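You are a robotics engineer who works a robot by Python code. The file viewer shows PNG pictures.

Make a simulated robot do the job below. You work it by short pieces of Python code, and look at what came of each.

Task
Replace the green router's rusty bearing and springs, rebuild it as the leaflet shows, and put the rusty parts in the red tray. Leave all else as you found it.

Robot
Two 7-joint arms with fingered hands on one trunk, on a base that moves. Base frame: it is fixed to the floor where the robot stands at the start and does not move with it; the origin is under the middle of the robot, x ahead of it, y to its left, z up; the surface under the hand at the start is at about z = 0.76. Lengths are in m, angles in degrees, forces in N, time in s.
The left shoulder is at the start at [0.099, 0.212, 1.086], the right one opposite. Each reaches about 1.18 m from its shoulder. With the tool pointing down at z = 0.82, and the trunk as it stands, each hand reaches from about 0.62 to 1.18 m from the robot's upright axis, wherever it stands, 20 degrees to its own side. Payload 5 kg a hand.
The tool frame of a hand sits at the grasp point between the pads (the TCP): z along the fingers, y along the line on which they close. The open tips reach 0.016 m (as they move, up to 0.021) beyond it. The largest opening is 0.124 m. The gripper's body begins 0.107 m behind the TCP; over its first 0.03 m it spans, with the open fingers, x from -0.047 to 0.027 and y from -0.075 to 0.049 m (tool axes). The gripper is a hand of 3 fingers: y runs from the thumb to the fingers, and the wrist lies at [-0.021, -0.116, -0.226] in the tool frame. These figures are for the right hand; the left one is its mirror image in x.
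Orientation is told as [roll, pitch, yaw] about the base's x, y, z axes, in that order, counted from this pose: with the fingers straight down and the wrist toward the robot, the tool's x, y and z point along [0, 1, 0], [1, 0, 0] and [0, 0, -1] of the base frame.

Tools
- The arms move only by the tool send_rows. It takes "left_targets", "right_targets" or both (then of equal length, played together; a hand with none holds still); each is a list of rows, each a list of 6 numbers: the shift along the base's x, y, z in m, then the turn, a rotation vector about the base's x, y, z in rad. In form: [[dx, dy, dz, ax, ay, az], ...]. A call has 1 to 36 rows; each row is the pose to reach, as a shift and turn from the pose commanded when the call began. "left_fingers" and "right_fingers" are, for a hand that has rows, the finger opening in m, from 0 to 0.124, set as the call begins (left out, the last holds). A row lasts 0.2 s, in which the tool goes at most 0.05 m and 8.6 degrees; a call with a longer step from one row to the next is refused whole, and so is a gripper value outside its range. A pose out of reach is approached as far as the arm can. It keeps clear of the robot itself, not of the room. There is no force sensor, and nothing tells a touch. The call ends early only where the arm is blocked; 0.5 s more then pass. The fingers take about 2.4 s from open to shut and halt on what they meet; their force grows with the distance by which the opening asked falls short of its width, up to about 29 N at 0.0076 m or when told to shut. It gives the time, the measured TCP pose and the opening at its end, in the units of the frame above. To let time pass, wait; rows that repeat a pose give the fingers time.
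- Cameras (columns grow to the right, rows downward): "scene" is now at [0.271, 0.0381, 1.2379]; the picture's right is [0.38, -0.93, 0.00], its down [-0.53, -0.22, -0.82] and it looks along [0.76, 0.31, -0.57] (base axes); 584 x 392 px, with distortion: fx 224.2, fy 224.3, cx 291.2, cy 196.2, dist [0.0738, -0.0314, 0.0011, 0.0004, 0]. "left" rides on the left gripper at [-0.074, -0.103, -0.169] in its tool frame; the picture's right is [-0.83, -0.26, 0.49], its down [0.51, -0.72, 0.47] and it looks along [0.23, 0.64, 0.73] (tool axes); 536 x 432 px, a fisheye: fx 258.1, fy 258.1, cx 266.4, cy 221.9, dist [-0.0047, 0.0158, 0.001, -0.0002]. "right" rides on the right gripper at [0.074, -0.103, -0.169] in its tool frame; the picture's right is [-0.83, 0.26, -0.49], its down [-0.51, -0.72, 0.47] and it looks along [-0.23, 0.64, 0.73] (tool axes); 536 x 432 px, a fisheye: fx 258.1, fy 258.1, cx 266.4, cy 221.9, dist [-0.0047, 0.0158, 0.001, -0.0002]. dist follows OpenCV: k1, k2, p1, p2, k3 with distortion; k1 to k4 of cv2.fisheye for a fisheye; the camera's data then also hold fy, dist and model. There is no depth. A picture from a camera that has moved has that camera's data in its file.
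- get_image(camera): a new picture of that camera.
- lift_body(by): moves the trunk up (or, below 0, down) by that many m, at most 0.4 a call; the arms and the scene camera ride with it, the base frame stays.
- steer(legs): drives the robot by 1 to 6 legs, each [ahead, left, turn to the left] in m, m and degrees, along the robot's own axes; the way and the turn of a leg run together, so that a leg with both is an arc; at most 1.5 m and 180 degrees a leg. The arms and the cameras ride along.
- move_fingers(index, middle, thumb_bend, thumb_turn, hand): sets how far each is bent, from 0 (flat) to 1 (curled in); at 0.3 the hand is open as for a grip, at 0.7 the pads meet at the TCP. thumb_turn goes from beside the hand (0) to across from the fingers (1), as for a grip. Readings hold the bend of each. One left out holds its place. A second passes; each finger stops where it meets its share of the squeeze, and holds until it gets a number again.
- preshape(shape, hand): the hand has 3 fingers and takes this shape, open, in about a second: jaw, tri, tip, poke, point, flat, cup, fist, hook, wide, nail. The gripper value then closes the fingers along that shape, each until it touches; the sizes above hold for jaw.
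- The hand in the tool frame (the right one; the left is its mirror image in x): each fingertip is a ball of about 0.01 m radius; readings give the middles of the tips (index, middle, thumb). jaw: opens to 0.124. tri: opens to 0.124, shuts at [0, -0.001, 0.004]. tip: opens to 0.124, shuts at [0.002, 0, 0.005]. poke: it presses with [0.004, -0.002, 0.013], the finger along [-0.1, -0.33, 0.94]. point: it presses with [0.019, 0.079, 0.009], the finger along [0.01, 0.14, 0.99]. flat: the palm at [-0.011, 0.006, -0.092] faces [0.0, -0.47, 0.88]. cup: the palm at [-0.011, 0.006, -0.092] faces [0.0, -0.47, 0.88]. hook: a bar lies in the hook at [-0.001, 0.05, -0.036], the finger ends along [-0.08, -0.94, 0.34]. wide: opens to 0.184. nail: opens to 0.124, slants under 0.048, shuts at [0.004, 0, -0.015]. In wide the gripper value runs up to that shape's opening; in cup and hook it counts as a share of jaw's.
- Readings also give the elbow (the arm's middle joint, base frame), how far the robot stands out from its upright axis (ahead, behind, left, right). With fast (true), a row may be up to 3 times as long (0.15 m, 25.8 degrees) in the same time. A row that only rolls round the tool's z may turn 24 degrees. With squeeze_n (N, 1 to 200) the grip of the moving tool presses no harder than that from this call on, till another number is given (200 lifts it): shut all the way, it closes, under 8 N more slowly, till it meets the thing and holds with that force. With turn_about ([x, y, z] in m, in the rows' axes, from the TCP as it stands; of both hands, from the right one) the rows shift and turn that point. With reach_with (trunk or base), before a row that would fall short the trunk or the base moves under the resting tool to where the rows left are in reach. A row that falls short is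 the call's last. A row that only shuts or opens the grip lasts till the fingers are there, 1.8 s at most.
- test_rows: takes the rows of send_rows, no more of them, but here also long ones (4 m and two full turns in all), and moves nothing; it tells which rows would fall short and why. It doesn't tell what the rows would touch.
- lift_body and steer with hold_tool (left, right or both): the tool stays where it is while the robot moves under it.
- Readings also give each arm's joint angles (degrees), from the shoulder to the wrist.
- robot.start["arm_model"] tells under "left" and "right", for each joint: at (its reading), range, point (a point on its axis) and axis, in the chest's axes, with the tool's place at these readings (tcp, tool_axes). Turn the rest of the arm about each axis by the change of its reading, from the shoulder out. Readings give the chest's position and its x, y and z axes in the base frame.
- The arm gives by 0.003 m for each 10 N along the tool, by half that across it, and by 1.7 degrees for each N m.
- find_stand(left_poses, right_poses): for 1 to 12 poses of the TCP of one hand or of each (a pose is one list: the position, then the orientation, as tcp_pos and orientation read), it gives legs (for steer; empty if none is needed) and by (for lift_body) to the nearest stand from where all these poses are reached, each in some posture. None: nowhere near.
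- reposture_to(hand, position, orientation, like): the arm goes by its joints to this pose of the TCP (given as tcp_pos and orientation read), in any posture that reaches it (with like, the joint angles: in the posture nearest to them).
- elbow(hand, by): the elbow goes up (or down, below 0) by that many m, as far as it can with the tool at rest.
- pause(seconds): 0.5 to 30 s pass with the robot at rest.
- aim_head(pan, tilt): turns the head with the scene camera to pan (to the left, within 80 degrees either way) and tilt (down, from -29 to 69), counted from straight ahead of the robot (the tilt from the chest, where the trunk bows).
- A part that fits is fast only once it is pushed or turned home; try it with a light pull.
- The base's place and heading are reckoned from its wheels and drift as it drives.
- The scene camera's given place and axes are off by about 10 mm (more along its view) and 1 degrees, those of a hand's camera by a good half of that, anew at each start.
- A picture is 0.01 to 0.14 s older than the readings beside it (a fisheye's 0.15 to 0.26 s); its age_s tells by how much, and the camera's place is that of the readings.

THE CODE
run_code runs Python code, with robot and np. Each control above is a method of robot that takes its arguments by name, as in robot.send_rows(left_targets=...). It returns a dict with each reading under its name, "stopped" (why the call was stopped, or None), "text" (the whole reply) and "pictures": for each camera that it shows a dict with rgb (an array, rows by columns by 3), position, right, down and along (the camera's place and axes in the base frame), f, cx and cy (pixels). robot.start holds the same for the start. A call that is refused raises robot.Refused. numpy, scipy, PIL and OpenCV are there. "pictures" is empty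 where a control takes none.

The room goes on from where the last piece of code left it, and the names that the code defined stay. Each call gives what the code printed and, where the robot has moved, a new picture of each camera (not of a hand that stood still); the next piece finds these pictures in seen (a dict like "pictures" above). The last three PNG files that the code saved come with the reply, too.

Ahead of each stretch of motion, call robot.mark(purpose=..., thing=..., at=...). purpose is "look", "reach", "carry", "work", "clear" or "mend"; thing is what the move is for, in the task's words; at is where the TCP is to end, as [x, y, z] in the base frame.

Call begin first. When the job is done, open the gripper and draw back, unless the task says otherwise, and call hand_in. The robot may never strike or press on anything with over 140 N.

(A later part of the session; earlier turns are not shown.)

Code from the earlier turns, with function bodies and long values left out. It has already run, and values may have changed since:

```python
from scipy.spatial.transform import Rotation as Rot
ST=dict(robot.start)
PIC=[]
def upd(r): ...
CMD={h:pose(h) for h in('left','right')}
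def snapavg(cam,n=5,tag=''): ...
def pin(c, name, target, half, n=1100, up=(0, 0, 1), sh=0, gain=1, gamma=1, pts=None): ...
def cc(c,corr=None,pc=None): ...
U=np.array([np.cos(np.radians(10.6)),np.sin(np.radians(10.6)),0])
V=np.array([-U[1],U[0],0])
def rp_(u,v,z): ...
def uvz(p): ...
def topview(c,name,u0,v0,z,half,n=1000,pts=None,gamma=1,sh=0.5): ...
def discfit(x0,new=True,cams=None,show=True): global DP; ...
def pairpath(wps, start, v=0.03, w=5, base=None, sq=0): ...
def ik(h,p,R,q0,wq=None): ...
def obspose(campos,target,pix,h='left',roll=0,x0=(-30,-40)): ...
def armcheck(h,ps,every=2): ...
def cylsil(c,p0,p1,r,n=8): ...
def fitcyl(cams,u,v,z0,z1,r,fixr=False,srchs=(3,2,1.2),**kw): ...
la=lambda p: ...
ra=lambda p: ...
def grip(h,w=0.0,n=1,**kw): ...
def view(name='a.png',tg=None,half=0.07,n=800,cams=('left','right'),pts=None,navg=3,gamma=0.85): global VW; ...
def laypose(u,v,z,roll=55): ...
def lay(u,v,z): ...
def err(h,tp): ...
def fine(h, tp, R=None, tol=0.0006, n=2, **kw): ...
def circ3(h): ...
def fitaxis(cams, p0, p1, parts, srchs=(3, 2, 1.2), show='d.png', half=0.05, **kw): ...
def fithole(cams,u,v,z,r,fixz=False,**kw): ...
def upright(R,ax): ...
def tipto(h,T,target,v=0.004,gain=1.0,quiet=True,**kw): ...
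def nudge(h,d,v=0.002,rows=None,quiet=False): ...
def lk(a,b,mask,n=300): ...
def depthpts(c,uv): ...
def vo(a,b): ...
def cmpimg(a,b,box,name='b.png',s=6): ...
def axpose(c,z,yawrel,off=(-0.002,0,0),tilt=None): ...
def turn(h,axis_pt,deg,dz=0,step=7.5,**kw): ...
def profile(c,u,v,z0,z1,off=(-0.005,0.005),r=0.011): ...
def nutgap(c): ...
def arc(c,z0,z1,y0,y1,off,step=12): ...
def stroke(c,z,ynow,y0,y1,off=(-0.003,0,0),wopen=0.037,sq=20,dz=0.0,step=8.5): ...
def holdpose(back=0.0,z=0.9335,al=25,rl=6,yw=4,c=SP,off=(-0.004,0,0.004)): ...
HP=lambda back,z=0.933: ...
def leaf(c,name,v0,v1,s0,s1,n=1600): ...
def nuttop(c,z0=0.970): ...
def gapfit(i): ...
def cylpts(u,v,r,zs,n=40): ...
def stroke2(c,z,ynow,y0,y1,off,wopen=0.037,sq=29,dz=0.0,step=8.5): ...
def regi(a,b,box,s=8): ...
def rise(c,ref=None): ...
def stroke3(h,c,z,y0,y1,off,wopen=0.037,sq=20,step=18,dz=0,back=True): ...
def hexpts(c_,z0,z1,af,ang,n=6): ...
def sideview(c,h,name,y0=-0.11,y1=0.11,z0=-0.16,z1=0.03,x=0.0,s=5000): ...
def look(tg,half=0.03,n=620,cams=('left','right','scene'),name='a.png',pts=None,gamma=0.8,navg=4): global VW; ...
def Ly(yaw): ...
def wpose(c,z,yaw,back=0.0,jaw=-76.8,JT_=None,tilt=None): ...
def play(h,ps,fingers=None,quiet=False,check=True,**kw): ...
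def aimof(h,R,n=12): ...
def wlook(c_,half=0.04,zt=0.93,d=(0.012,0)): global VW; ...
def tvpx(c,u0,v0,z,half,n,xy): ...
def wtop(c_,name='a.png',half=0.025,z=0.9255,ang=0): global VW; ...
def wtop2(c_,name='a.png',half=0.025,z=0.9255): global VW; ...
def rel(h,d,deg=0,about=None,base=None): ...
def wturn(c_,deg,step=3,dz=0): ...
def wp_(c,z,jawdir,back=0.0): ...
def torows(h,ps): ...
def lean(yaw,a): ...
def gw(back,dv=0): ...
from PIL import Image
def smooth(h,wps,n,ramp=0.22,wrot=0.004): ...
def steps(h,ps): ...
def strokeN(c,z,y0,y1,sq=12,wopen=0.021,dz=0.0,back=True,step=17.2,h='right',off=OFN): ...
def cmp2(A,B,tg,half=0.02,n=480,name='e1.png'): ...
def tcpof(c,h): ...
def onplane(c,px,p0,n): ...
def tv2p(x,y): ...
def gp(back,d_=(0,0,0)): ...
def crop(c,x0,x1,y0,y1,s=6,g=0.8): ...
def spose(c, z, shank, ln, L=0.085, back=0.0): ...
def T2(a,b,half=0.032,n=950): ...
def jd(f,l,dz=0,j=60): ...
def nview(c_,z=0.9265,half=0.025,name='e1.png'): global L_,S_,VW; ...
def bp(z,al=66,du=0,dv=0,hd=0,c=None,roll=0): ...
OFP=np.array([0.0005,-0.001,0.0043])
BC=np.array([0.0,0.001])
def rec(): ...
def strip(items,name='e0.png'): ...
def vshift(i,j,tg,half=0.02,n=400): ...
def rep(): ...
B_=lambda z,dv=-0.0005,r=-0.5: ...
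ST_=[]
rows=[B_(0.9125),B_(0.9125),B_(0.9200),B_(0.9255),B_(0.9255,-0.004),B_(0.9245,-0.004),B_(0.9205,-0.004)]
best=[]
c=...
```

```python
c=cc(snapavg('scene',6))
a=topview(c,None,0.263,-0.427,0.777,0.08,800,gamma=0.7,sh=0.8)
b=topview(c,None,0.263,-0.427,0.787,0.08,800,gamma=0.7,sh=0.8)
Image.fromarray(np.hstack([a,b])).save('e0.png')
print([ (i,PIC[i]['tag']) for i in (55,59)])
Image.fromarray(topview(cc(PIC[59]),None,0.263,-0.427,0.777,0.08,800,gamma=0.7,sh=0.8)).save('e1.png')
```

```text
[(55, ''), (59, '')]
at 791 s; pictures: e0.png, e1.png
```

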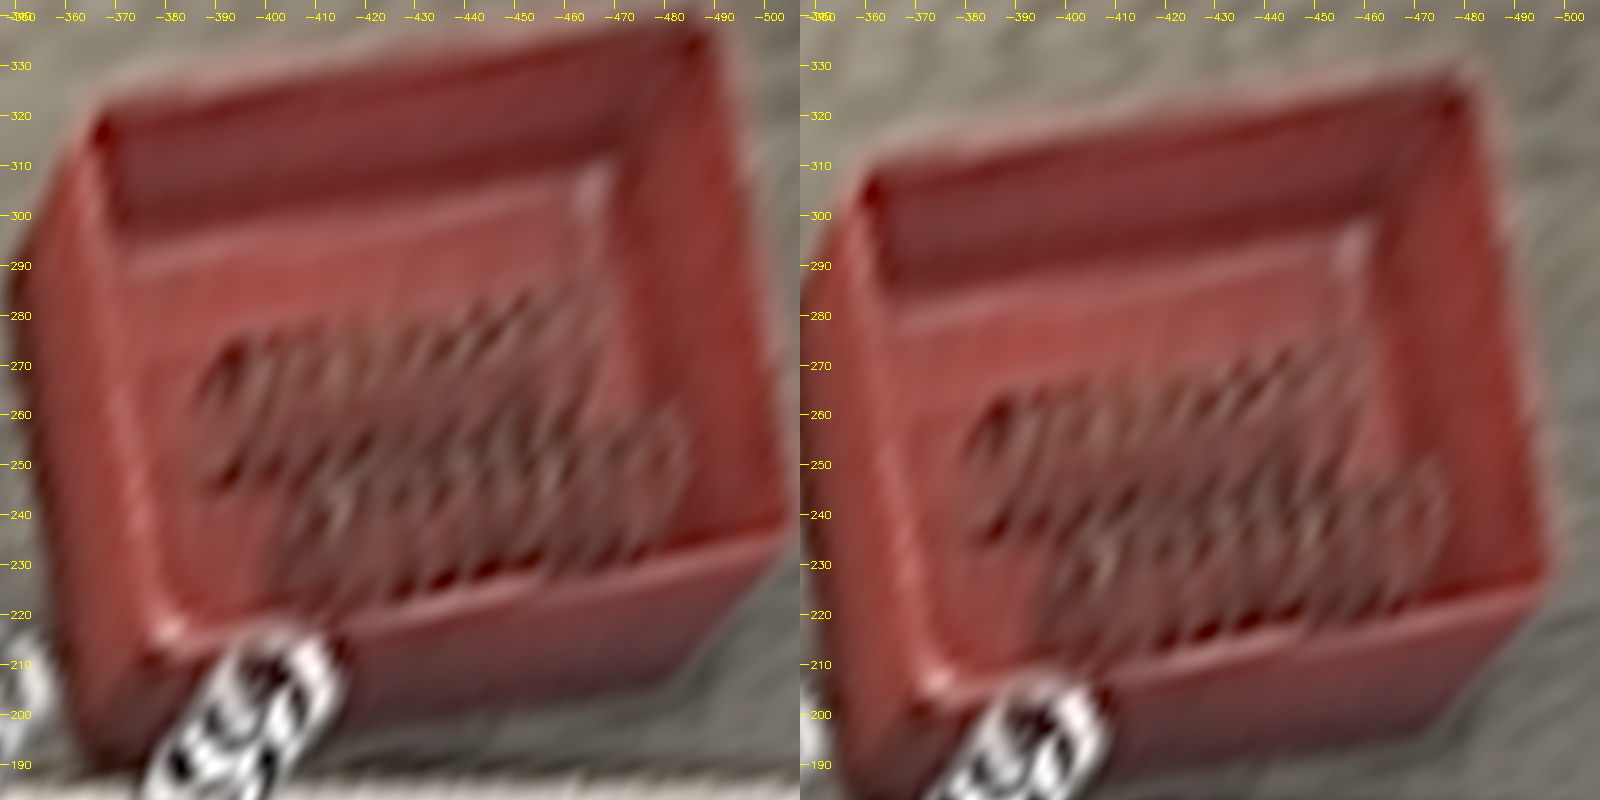

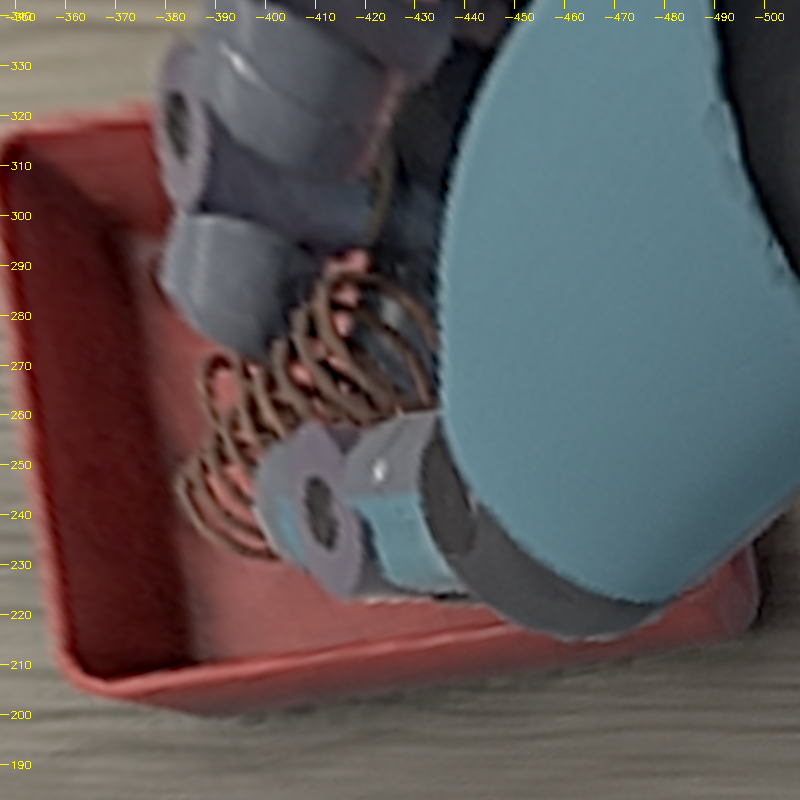

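```python
robot.mark(purpose='reach',thing='rusty bearing',at=list(B_(0.9155,-0.003)[0]))
r=upd(robot.preshape(shape='tip',hand='right')) if False else None
grip('right',0.048,quiet=True); print(ST['right_shape'],ST['right_bend'])
ST_=[]; rec(); strip(ST_)
VW=look(rp_(*BC,0.915),half=0.05,n=640,name='e1.png')
```

```text
[[0.0013, 0.0334, 0.0046], [-0.013, -0.0041, -0.0568], [0.0006, -0.0341, 0.0026]] give [0.1 1.3 1. ]
tip [0.53, 0.93, 0.54, 1.0]
cmd 0.9226 read 0.9236 [-67.9, 0.6, 100.9] [0.0013, 0.0334, 0.0046] [0.0006, -0.0341, 0.0026]
at 792 s; pictures: scene, e0.png, e1.png
```

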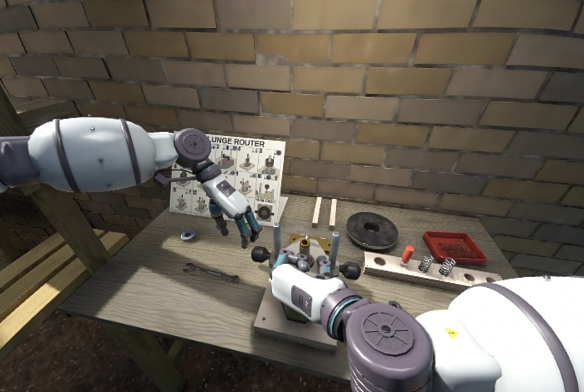

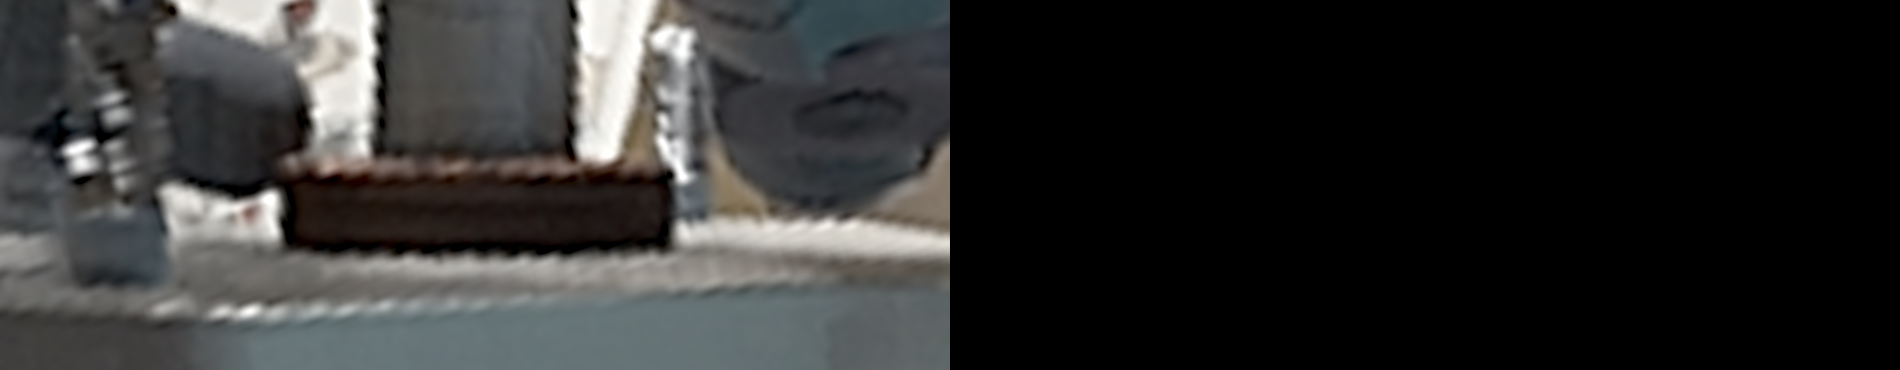

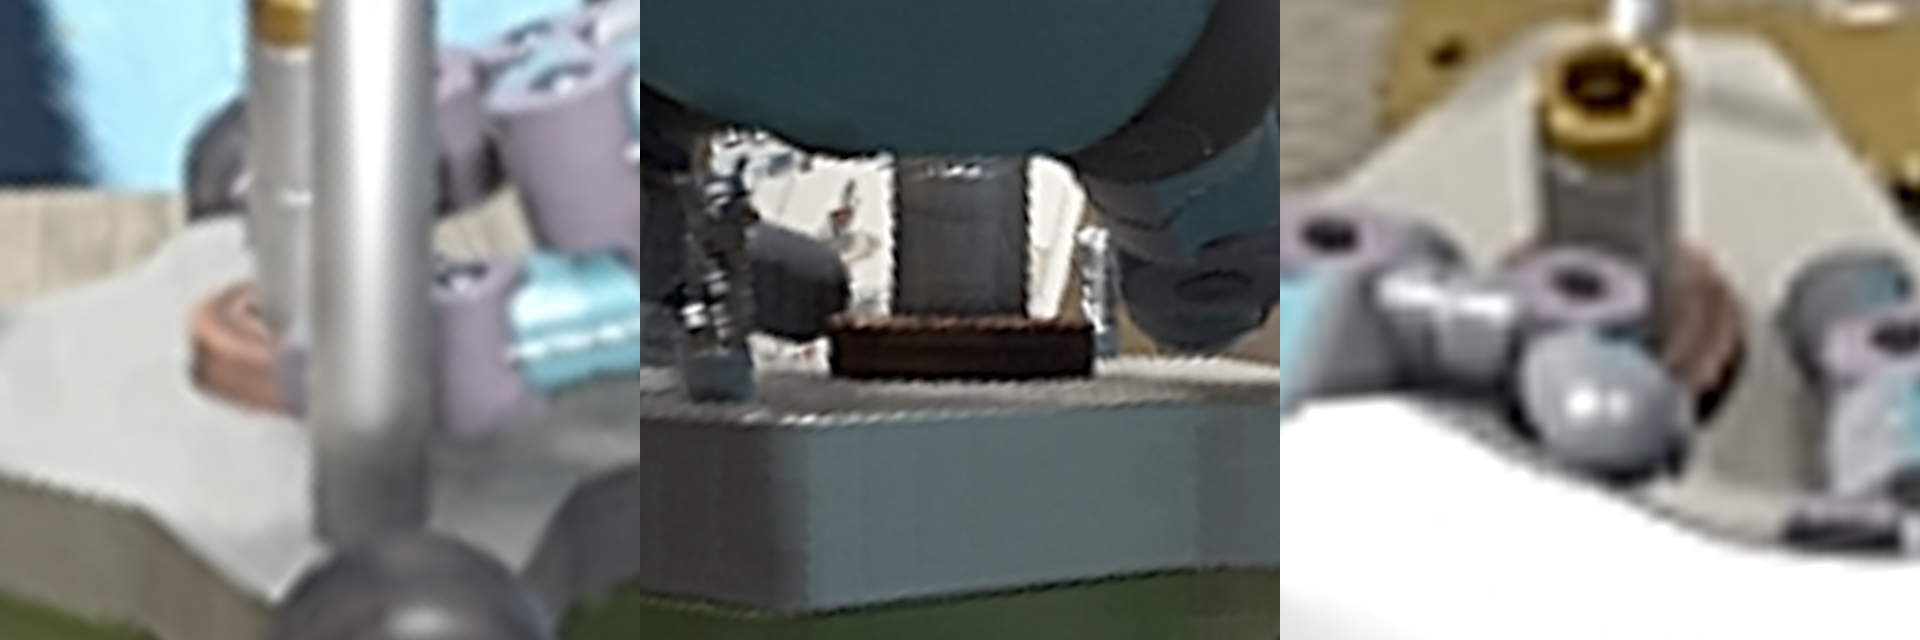

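```python
def bq(u,v,z,al=68,hd=0,ra=0,roll=-0.5):
    R=Rot.from_rotvec(np.radians(ra)*U).as_matrix()@lean(90+hd,-al)@Rot.from_euler('z',roll,degrees=True).as_matrix(); return rp_(u,v,z)-R@OFP,R
sv=CMD['right']
CMD['right']=bq(-0.0003,-0.0048,0.9185,68,0,5.2)
LIFT=smooth('right',[bq(-0.0003,-0.002,0.930,68,0,5.2),bq(-0.0003,-0.002,0.985,66,0,5.2)],6,ramp=0.3)
CMD['right']=LIFT[-1]
wps=[bq(0.002,-0.003,1.025,60,0,4),bq(0.03,-0.06,1.045,52,0,2),bq(0.14,-0.24,0.99,40,4,0),bq(0.255,-0.40,0.88,30,8,0),bq(0.288,-0.424,0.82,28,8,0),bq(0.2905,-0.425,0.789,28,8,0)]
CARRY=smooth('right',wps,20,ramp=0.2)
CMD['right']=sv
pre=[bq(-0.0003,-0.0048,0.9185,68,0,5.2)]
print(robot.test_rows(right_targets=torows('right',pre+LIFT+CARRY))['text'])
armcheck('right',pre+LIFT+CARRY,3)
print([round(np.linalg.norm(a[0]-b[0]),3) for a,b in zip((LIFT+CARRY)[1:],(LIFT+CARRY)[:-1])])
```

```text
every row is in reach
right fingertips at the last pose, as now bent (base frame): [[0.91, -0.19, 0.789], [0.906, -0.231, 0.85], [0.932, -0.254, 0.791]]
[ 114.   33. -106.  141.   -9.  -59.   17.] 0.0 elb [-0.17 -0.56  1.08] wr [-0.2  -0.13  1.01] tcp [-0.   -0.    0.92]
[ 118.   33. -104.  142.   -2.  -59.   17.] 0.0 elb [-0.16 -0.56  1.11] wr [-0.2  -0.13  1.05] tcp [-0.   -0.    0.95]
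[ 122.   33. -102.  143.    5.  -59.   17.] 0.0 elb [-0.16 -0.56  1.15] wr [-0.2  -0.13  1.09] tcp [-0.   -0.    0.99]
[133.  34. -98. 142.  25. -53.  16.] 0.0 elb [-0.17 -0.57  1.22] wr [-0.18 -0.13  1.16] tcp [ 0.   -0.01  1.03]
[ 145.   46. -108.  133.   55.  -31.   -6.] 0.0 elb [-0.26 -0.64  1.29] wr [-0.09 -0.24  1.2 ] tcp [ 0.06 -0.11  1.04]
[ 145.   52. -113.  120.   96.  -26.  -52.] 0.0 elb [-0.29 -0.66  1.27] wr [-0.01 -0.33  1.19] tcp [ 0.12 -0.21  1.01]
[ 133.   54. -104.  104.  119.  -38.  -83.] 0.0 elb [-0.29 -0.67  1.2 ] wr [ 0.07 -0.43  1.16] tcp [ 0.18 -0.3   0.96]
[ 124.   49.  -99.   84.  129.  -50. -101.] 0.0 elb [-0.26 -0.66  1.16] wr [ 0.16 -0.51  1.11] tcp [ 0.24 -0.39  0.9 ]
[ 117.   42.  -97.   66.  134.  -56. -112.] 0.0 elb [-0.21 -0.62  1.12] wr [ 0.22 -0.55  1.03] tcp [ 0.29 -0.42  0.82]
[ 115.   41.  -97.   64.  134.  -55. -114.] 0.0 elb [-0.21 -0.61  1.1 ] wr [ 0.22 -0.55  1.  ] tcp [ 0.29 -0.42  0.79]
[np.float64(0.014), np.float64(0.015), np.float64(0.015), np.float64(0.014), np.float64(0.005), np.float64(0.006), np.float64(0.021), np.float64(0.021), np.float64(0.043), np.float64(0.04), np.float64(0.039), np.float64(0.04), np.float64(0.04), np.float64(0.04), np.float64(0.039), np.float64(0.04), np.float64(0.041), np.float64(0.041), np.float64(0.04), np.float64(0.038), np.float64(0.037), np.float64(0.04), np.float64(0.03), np.float64(0.018), np.float64(0.005)]
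at 792 s; pictures: scene
```

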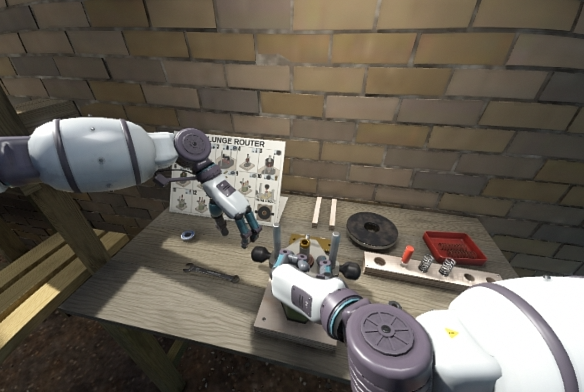

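```python
robot.mark(purpose='mend',thing='rusty bearing',at=list(B_(0.9205,-0.0058)[0]))
play('right',[B_(0.9205,-0.002),B_(0.9185,-0.0005),B_(0.9155)],quiet=True)
ST_=[]; rec()
grip('right',0.0,squeeze_n=4,quiet=True,n=2)
rows=[B_(0.9125),B_(0.9125),B_(0.9200),B_(0.9255),B_(0.9255,-0.004),B_(0.9245,-0.005),B_(0.9208,-0.0058)]
play('right',rows,quiet=True); rec()
f=ST['right_fingertips']
if f[0][1]-f[2][1]>0.049:
    r=upd(robot.move_fingers(thumb_bend=0.55,hand='right')); print(ST['right_bend'],ST['right_fingertips']); rec()
strip(ST_)
```

```text
cmd 0.9176 read 0.9193 [-67.9, 0.6, 100.9] [0.0013, 0.0334, 0.0046] [0.0006, -0.0341, 0.0026]
[[0.0014, 0.0281, 0.005], [-0.013, -0.0041, -0.0568], [0.0005, -0.0334, 0.0041]] give [-0.5  0.6  2. ]
cmd 0.9229 read 0.9272 [-68.1, 0.4, 100.8] [0.0026, 0.0216, 0.0055] [0.0013, -0.0231, 0.003]
at 796 s; pictures: scene, right, e0.png
```

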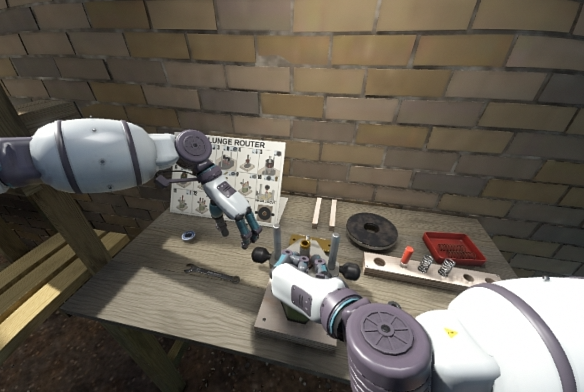

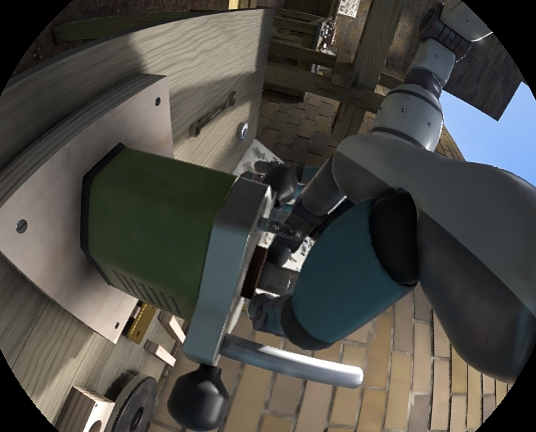

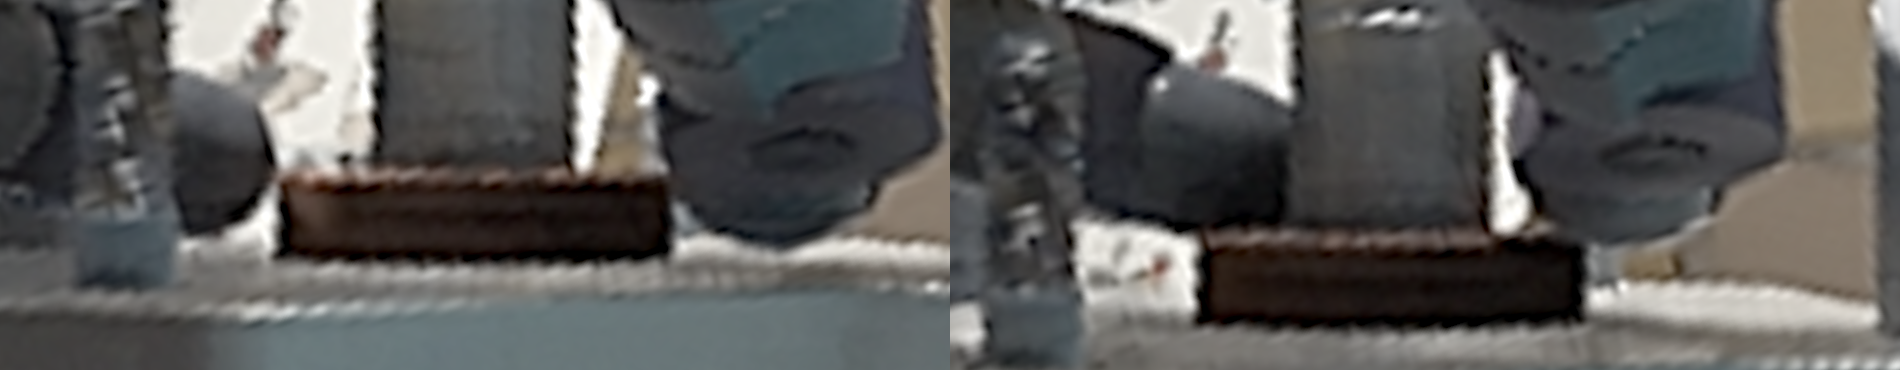

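```python
robot.mark(purpose='mend',thing='rusty bearing',at=list(B_(0.9205,-0.005)[0]))
play('right',[B_(0.9235,-0.0035),B_(0.9235,-0.001)],fingers=0.046,quiet=True)
grip('right',0.046,quiet=True)
play('right',smooth('right',[B_(0.9155,-0.001)],3),quiet=True)
ST_=[]; rec()
grip('right',0.0,squeeze_n=4,quiet=True,n=2)
for k in range(3):
    f=ST['right_fingertips']
    if f[0][1]-f[2][1]<0.0585: break
    play('right',[CMD['right']]*2,quiet=True); print('wait',ST['right_fingertips'])
rec(); f=ST['right_fingertips']
if f[0][1]-f[2][1]<0.0585:
    rows=[B_(0.9125,-0.001),B_(0.9125,-0.001),B_(0.9200,-0.001),B_(0.9255,-0.001),B_(0.9255,-0.004),B_(0.9245,-0.004),B_(0.9208,-0.0055)]
    play('right',rows,quiet=True); rec()
    f=ST['right_fingertips']
    if f[0][1]-f[2][1]>0.049:
        r=upd(robot.move_fingers(thumb_bend=0.55,hand='right')); print(ST['right_bend'],ST['right_fingertips']); rec()
strip(ST_)
```

```text
[[0.0009, 0.032, 0.005], [-0.0119, -0.0035, -0.0569], [0.0003, -0.0338, 0.0049]] give [1.  2.3 0.2]
cmd 0.9176 read 0.9181 [-67.9, 0.7, 100.8] [0.0009, 0.032, 0.005] [0.0003, -0.0338, 0.0049]
[[0.0007, 0.0254, 0.0046], [-0.0117, -0.0041, -0.0572], [0.0, -0.0314, 0.0044]] give [1.2 1.8 0.6]
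cmd 0.9176 read 0.9182 [-67.9, 0.6, 100.8] [0.0007, 0.0254, 0.0046] [0.0, -0.0314, 0.0044]
cmd 0.9229 read 0.9249 [-68.0, 0.7, 100.8] [0.0007, 0.0254, 0.0046] [0.0002, -0.0272, 0.0031]
[0.56, 0.98, 0.57, 1.0] [[0.0005, 0.0276, 0.0064], [-0.0117, -0.0041, -0.066], [-0.002, -0.0322, 0.0042]]
cmd 0.9229 read 0.9228 [-67.9, 0.7, 100.9] [0.0005, 0.0276, 0.0064] [-0.002, -0.0322, 0.0042]
at 802 s; pictures: scene, right, e0.png
```

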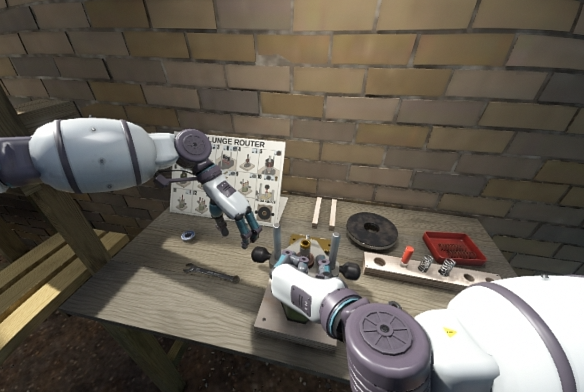

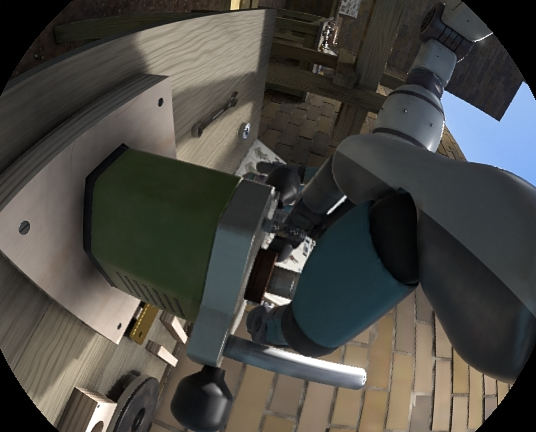

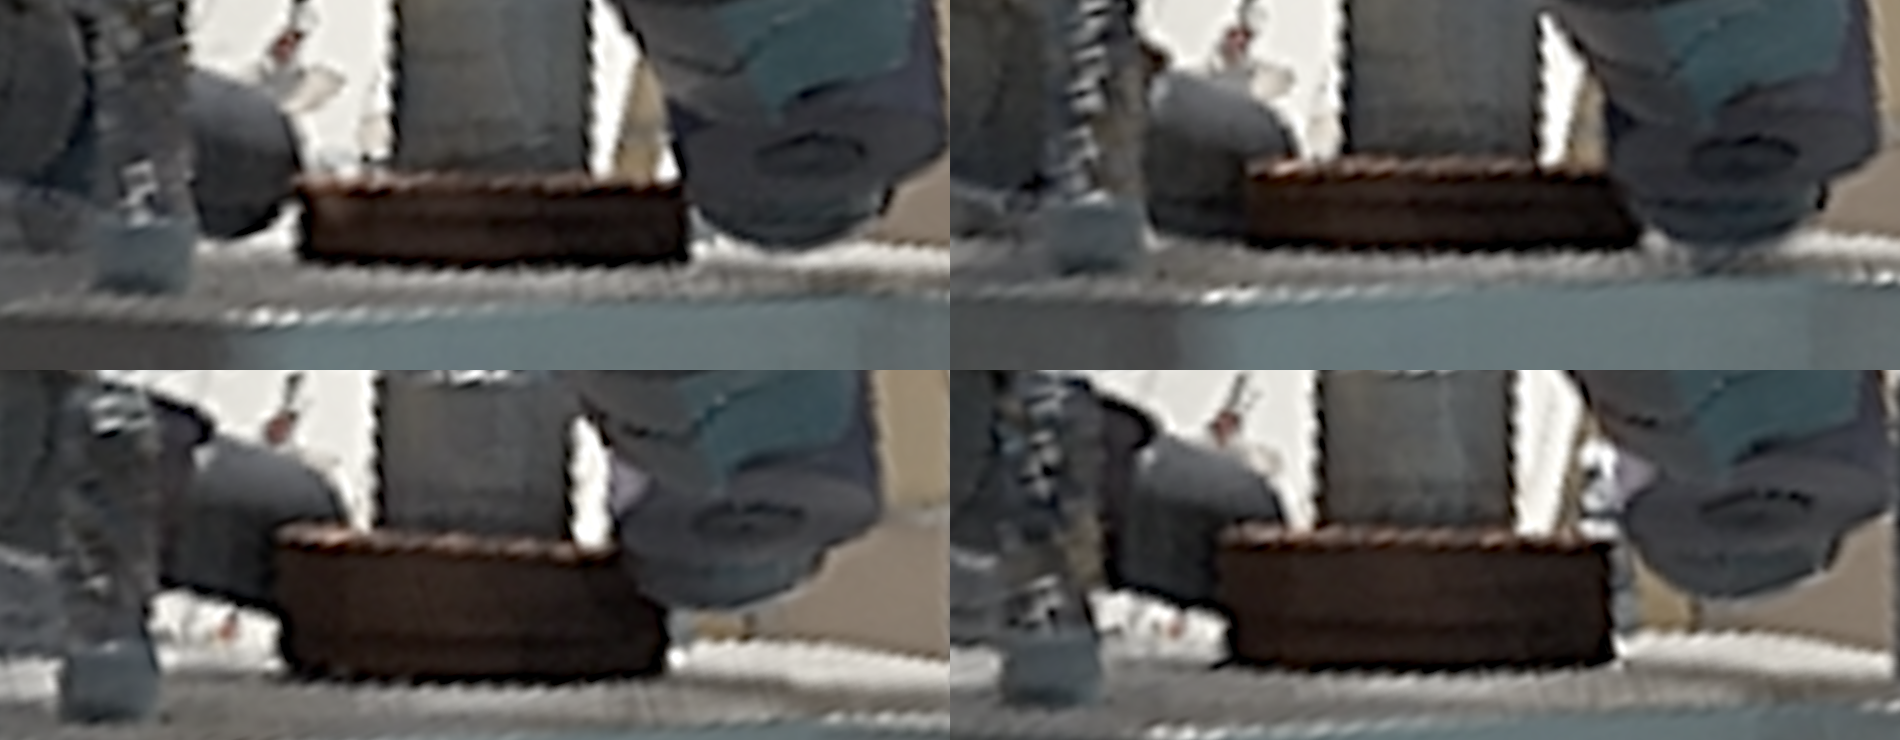

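```python
p,R=CMD['right']; idx=p+R@np.array([0.001,0.0276,0.0055])
def rollU(a,dz):
    Q=Rot.from_rotvec(np.radians(a)*U).as_matrix(); return idx+Q@(p-idx)+[0,0,dz],Q@R
robot.mark(purpose='work',thing='rusty bearing',at=list(rollU(5.2,0.0008)[0]))
play('right',[rollU(1.7,0.0003),rollU(3.8,0.0006),rollU(5.2,0.0008)],quiet=True); rec()
r=upd(robot.move_fingers(thumb_bend=0.7,hand='right')); print(ST['right_bend'],ST['right_fingertips']); rec()
print(uvz(CMD['right'][0]+CMD['right'][1]@OFP))
strip(ST_[-2:])
```

```text
cmd 0.9212 read 0.9222 [-68.0, -4.5, 100.8] [0.001, 0.0304, 0.0068] [-0.0009, -0.0332, 0.0038]
[0.54, 0.98, 0.63, 1.0] [[0.0005, 0.0297, 0.0069], [-0.0117, -0.0041, -0.066], [-0.0021, -0.0238, 0.0042]]
cmd 0.9212 read 0.9219 [-68.0, -4.4, 100.7] [0.0005, 0.0297, 0.0069] [-0.0021, -0.0238, 0.0042]
[-0.0003 -0.0045  0.919 ]
at 804 s; pictures: scene, right, e0.png
```

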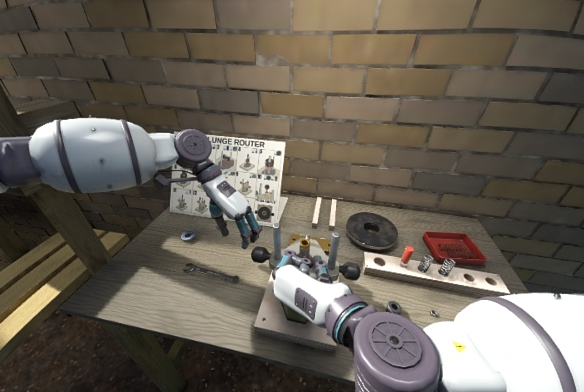

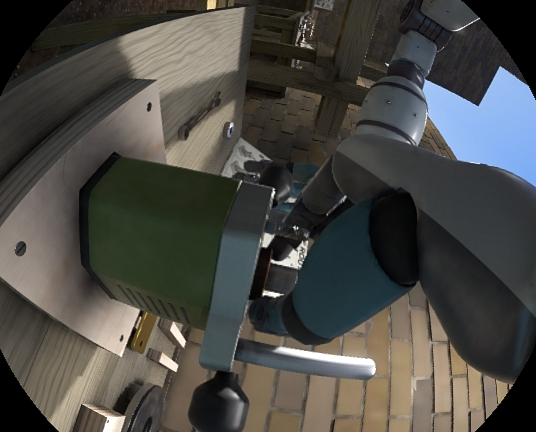

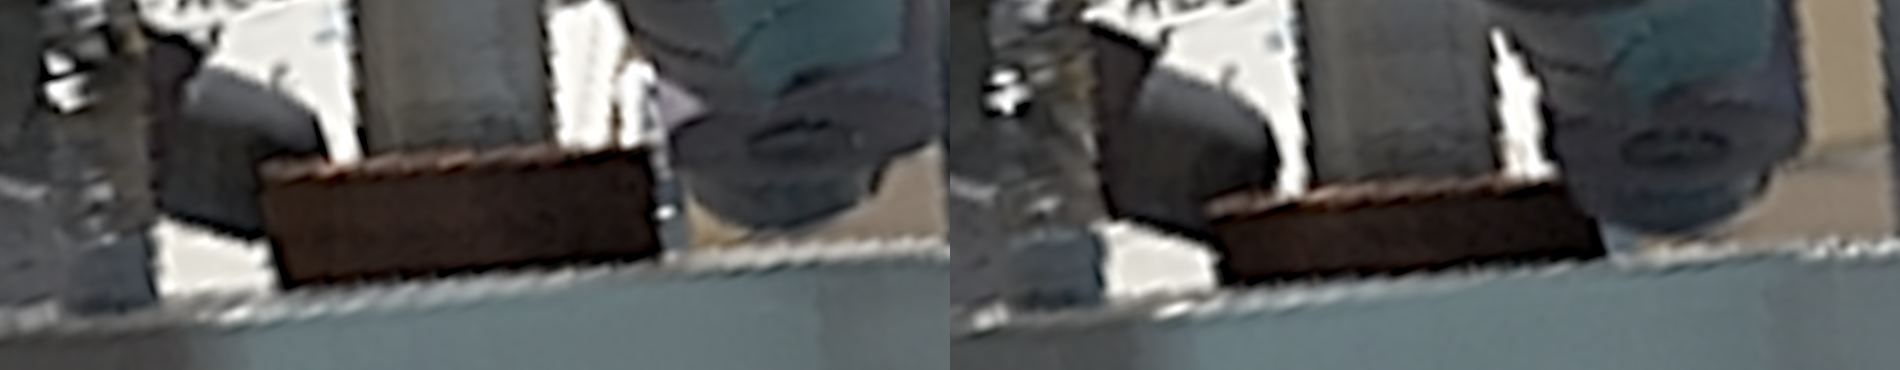

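```python
robot.mark(purpose='mend',thing='rusty bearing',at=list(B_(0.919,-0.0055)[0]))
grip('right',0.046,quiet=True)
play('right',[B_(0.9195,-0.002,1.5),B_(0.9175,-0.001),B_(0.9155,-0.001)],quiet=True)
ST_=[]; rec()
grip('right',0.0,squeeze_n=4,quiet=True,n=2)
for k in range(3):
    f=ST['right_fingertips']
    if f[0][1]-f[2][1]<0.0585: break
    play('right',[CMD['right']]*2,quiet=True); print('wait',ST['right_fingertips'])
f=ST['right_fingertips']
if f[0][1]-f[2][1]<0.0585:
    rows=[B_(0.9125,-0.001),B_(0.9125,-0.001),B_(0.9200,-0.001),B_(0.9255,-0.001),B_(0.9255,-0.004),B_(0.9245,-0.0045),B_(0.9212,-0.0055)]
    play('right',rows,quiet=True,check=False)
    f=ST['right_fingertips']; print(f)
    if f[0][1]-f[2][1]>0.049:
        r=upd(robot.move_fingers(thumb_bend=0.56,hand='right')); print(ST['right_bend'],ST['right_fingertips'])
        p,R=CMD['right']; idx=p+R@np.array([0.001,0.0276,0.0055])
        sh=lambda P_,d:(P_[0]+d*V,P_[1])
        play('right',[sh(rollU(2.8,0.0003),-0.0007),sh(rollU(5.6,0.0005),-0.001)],quiet=True,check=False,squeeze_n=10); print(ST['right_bend'],ST['right_fingertips'])
        c1=robot.get_image(camera='right')['pictures']['right']
        r=upd(robot.move_fingers(thumb_bend=0.7,hand='right')); print(ST['right_bend'],ST['right_fingertips'])
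        ST_.append((0,c1,None))
rec(); strip(ST_)
```

```text
[[0.0002, 0.0326, 0.0051], [-0.0125, -0.0035, -0.0569], [-0.0006, -0.0336, 0.0033]] give [0.4 1.  0.7]
cmd 0.9176 read 0.9184 [-67.9, 0.6, 100.9] [0.0002, 0.0326, 0.0051] [-0.0006, -0.0336, 0.0033]
[[0.0003, 0.0269, 0.0049], [-0.0127, -0.004, -0.0579], [-0.001, -0.0295, 0.0038]] give [-0.4  0.4  0.7]
[[0.002, 0.0206, 0.0057], [-0.013, -0.0037, -0.0646], [0.0002, -0.0224, 0.0036]]
cmd 0.9233 read 0.9261 [-68.0, 0.3, 101.0] [0.002, 0.0206, 0.0057] [0.0002, -0.0224, 0.0036]
at 810 s; pictures: scene, right, e0.png
```

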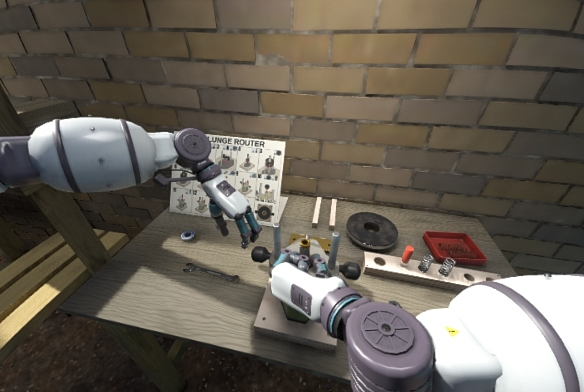

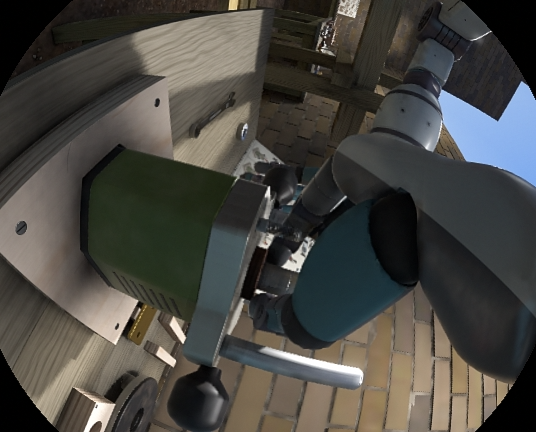

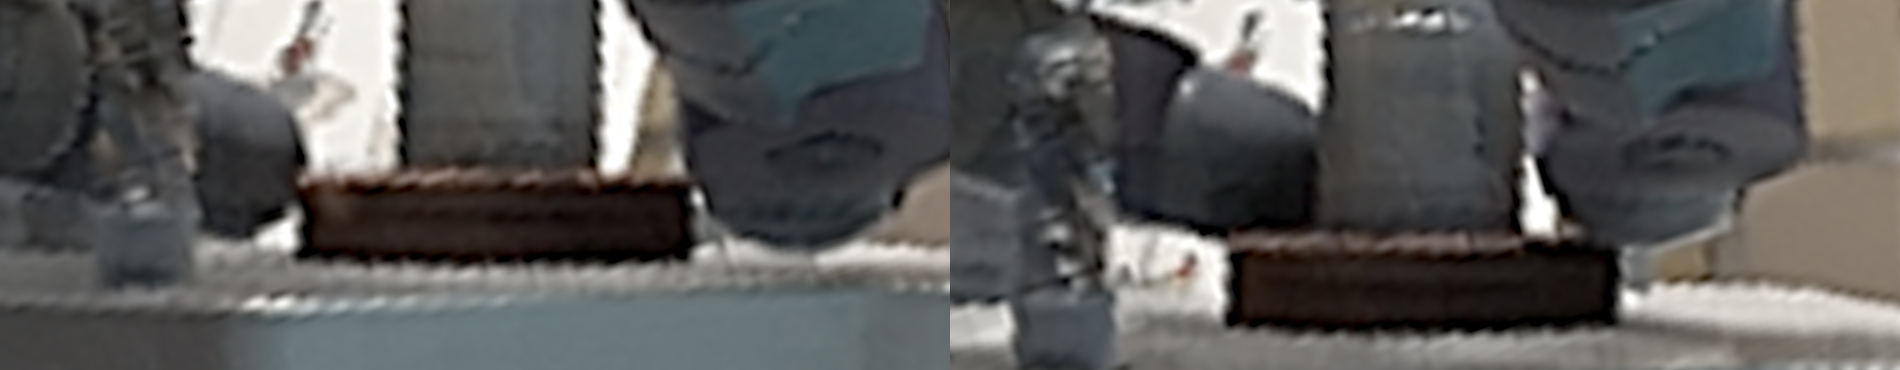

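```python
robot.mark(purpose='mend',thing='rusty bearing',at=list(B_(0.919,-0.0055)[0]))
play('right',[B_(0.9238,-0.0035),B_(0.9238,-0.001)],fingers=0.046,quiet=True)
grip('right',0.046,quiet=True)
play('right',smooth('right',[B_(0.9155,-0.001)],3),quiet=True)
ST_=[]; rec()
grip('right',0.0,squeeze_n=5,quiet=True,n=5)
rec()
f=ST['right_fingertips']
if f[0][1]-f[2][1]<0.0585:
    rows=[B_(0.9125,-0.001),B_(0.9125,-0.001),B_(0.9200,-0.001),B_(0.9255,-0.001),B_(0.9255,-0.004),B_(0.9245,-0.004),B_(0.9210,-0.0055)]
    play('right',rows,quiet=True,check=False)
    f=ST['right_fingertips']; print(f)
    if f[0][1]-f[2][1]>0.049:
        r=upd(robot.move_fingers(thumb_bend=0.56,hand='right')); print(ST['right_bend'],ST['right_fingertips'])
        p,R=CMD['right']; idx=p+R@np.array([0.001,0.0276,0.0055])
        sh=lambda P_,d:(P_[0]+d*V,P_[1])
        play('right',[sh(rollU(2.8,0.0003),-0.0007),sh(rollU(5.6,0.0005),-0.001)],quiet=True,check=False,squeeze_n=10); print(ST['right_bend'],ST['right_fingertips'])
        c1=robot.get_image(camera='right')['pictures']['right']
        r=upd(robot.move_fingers(thumb_bend=0.7,hand='right')); print(ST['right_bend'],ST['right_fingertips'])
        ST_.append((0,c1,None))
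rec(); strip(ST_)
```

```text
[[-0.0005, 0.0331, 0.0051], [-0.0128, -0.0042, -0.0574], [0.0002, -0.0344, 0.0042]] give [ 0.3 -0.4  0.4]
cmd 0.9176 read 0.9193 [-67.8, 0.6, 100.8] [-0.0005, 0.0331, 0.0051] [0.0002, -0.0344, 0.0042]
[[0.0004, 0.0273, 0.0057], [-0.0129, -0.0037, -0.067], [0.0, -0.0283, 0.0039]] give [-0.1  0.6  2. ]
cmd 0.9176 read 0.9196 [-67.8, 0.6, 100.8] [0.0004, 0.0273, 0.0057] [0.0, -0.0283, 0.0039]
[[0.0017, 0.0239, 0.0045], [-0.0124, -0.0037, -0.0661], [0.0, -0.0231, 0.0031]]
cmd 0.9231 read 0.9260 [-68.0, 0.4, 101.2] [0.0017, 0.0239, 0.0045] [0.0, -0.0231, 0.0031]
at 815 s; pictures: scene, e0.png
```

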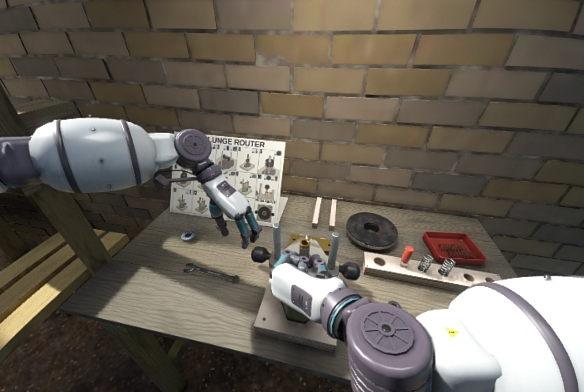

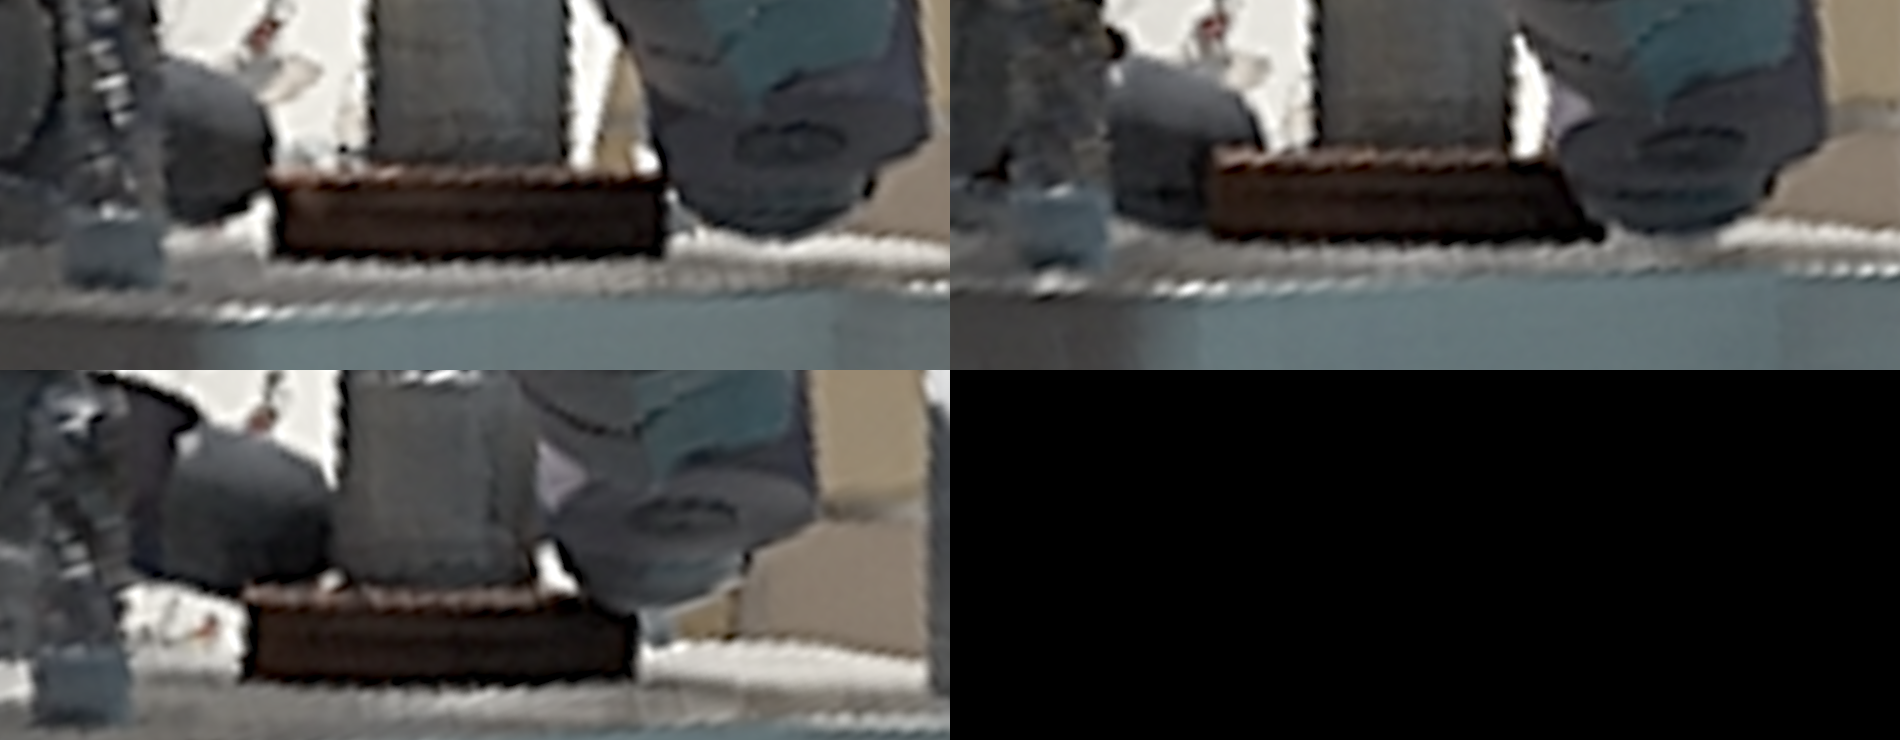

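```python
robot.mark(purpose='mend',thing='rusty bearing',at=list(B_(0.919,-0.002)[0]))
play('right',[B_(0.9238,-0.0035),B_(0.9238,-0.002)],fingers=0.046,quiet=True)
grip('right',0.046,quiet=True)
play('right',smooth('right',[B_(0.9153,-0.002)],3),quiet=True,squeeze_n=6)
ST_=[]; rec()
r=upd(robot.move_fingers(index=0.7,hand='right')); print(ST['right_bend'],ST['right_fingertips']); rec()
p,R=B_(0.9150,-0.002); idx=p+R@np.array([0.0,-0.034,0.004])
rows=[B_(0.9130,-0.002),B_(0.9130,-0.002),rollU(2.5,0),rollU(5,0),rollU(7.0,0)]
play('right',rows,quiet=True,check=False); print(ST['right_bend'],ST['right_fingertips'])
c1=robot.get_image(camera='right')['pictures']['right']; ST_.append((0,c1,None))
strip(ST_)
```

```text
[[0.0001, 0.0333, 0.005], [-0.0119, -0.0054, -0.057], [0.0, -0.0329, 0.0044]] give [1.2 0.8 0.4]
cmd 0.9174 read 0.9174 [-67.8, 0.6, 100.9] [0.0001, 0.0333, 0.005] [0.0, -0.0329, 0.0044]
[0.54, 0.93, 0.56, 1.0] [[0.0029, 0.0315, 0.0061], [-0.0119, -0.0054, -0.057], [-0.0006, -0.034, 0.0036]]
cmd 0.9174 read 0.9194 [-67.7, 0.4, 100.9] [0.0029, 0.0315, 0.0061] [-0.0006, -0.034, 0.0036]
[0.55, 0.93, 0.56, 1.0] [[0.0017, 0.0309, 0.0055], [-0.0119, -0.0054, -0.057], [-0.0006, -0.0333, 0.0033]]
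at 820 s; pictures: scene, right, e0.png
```

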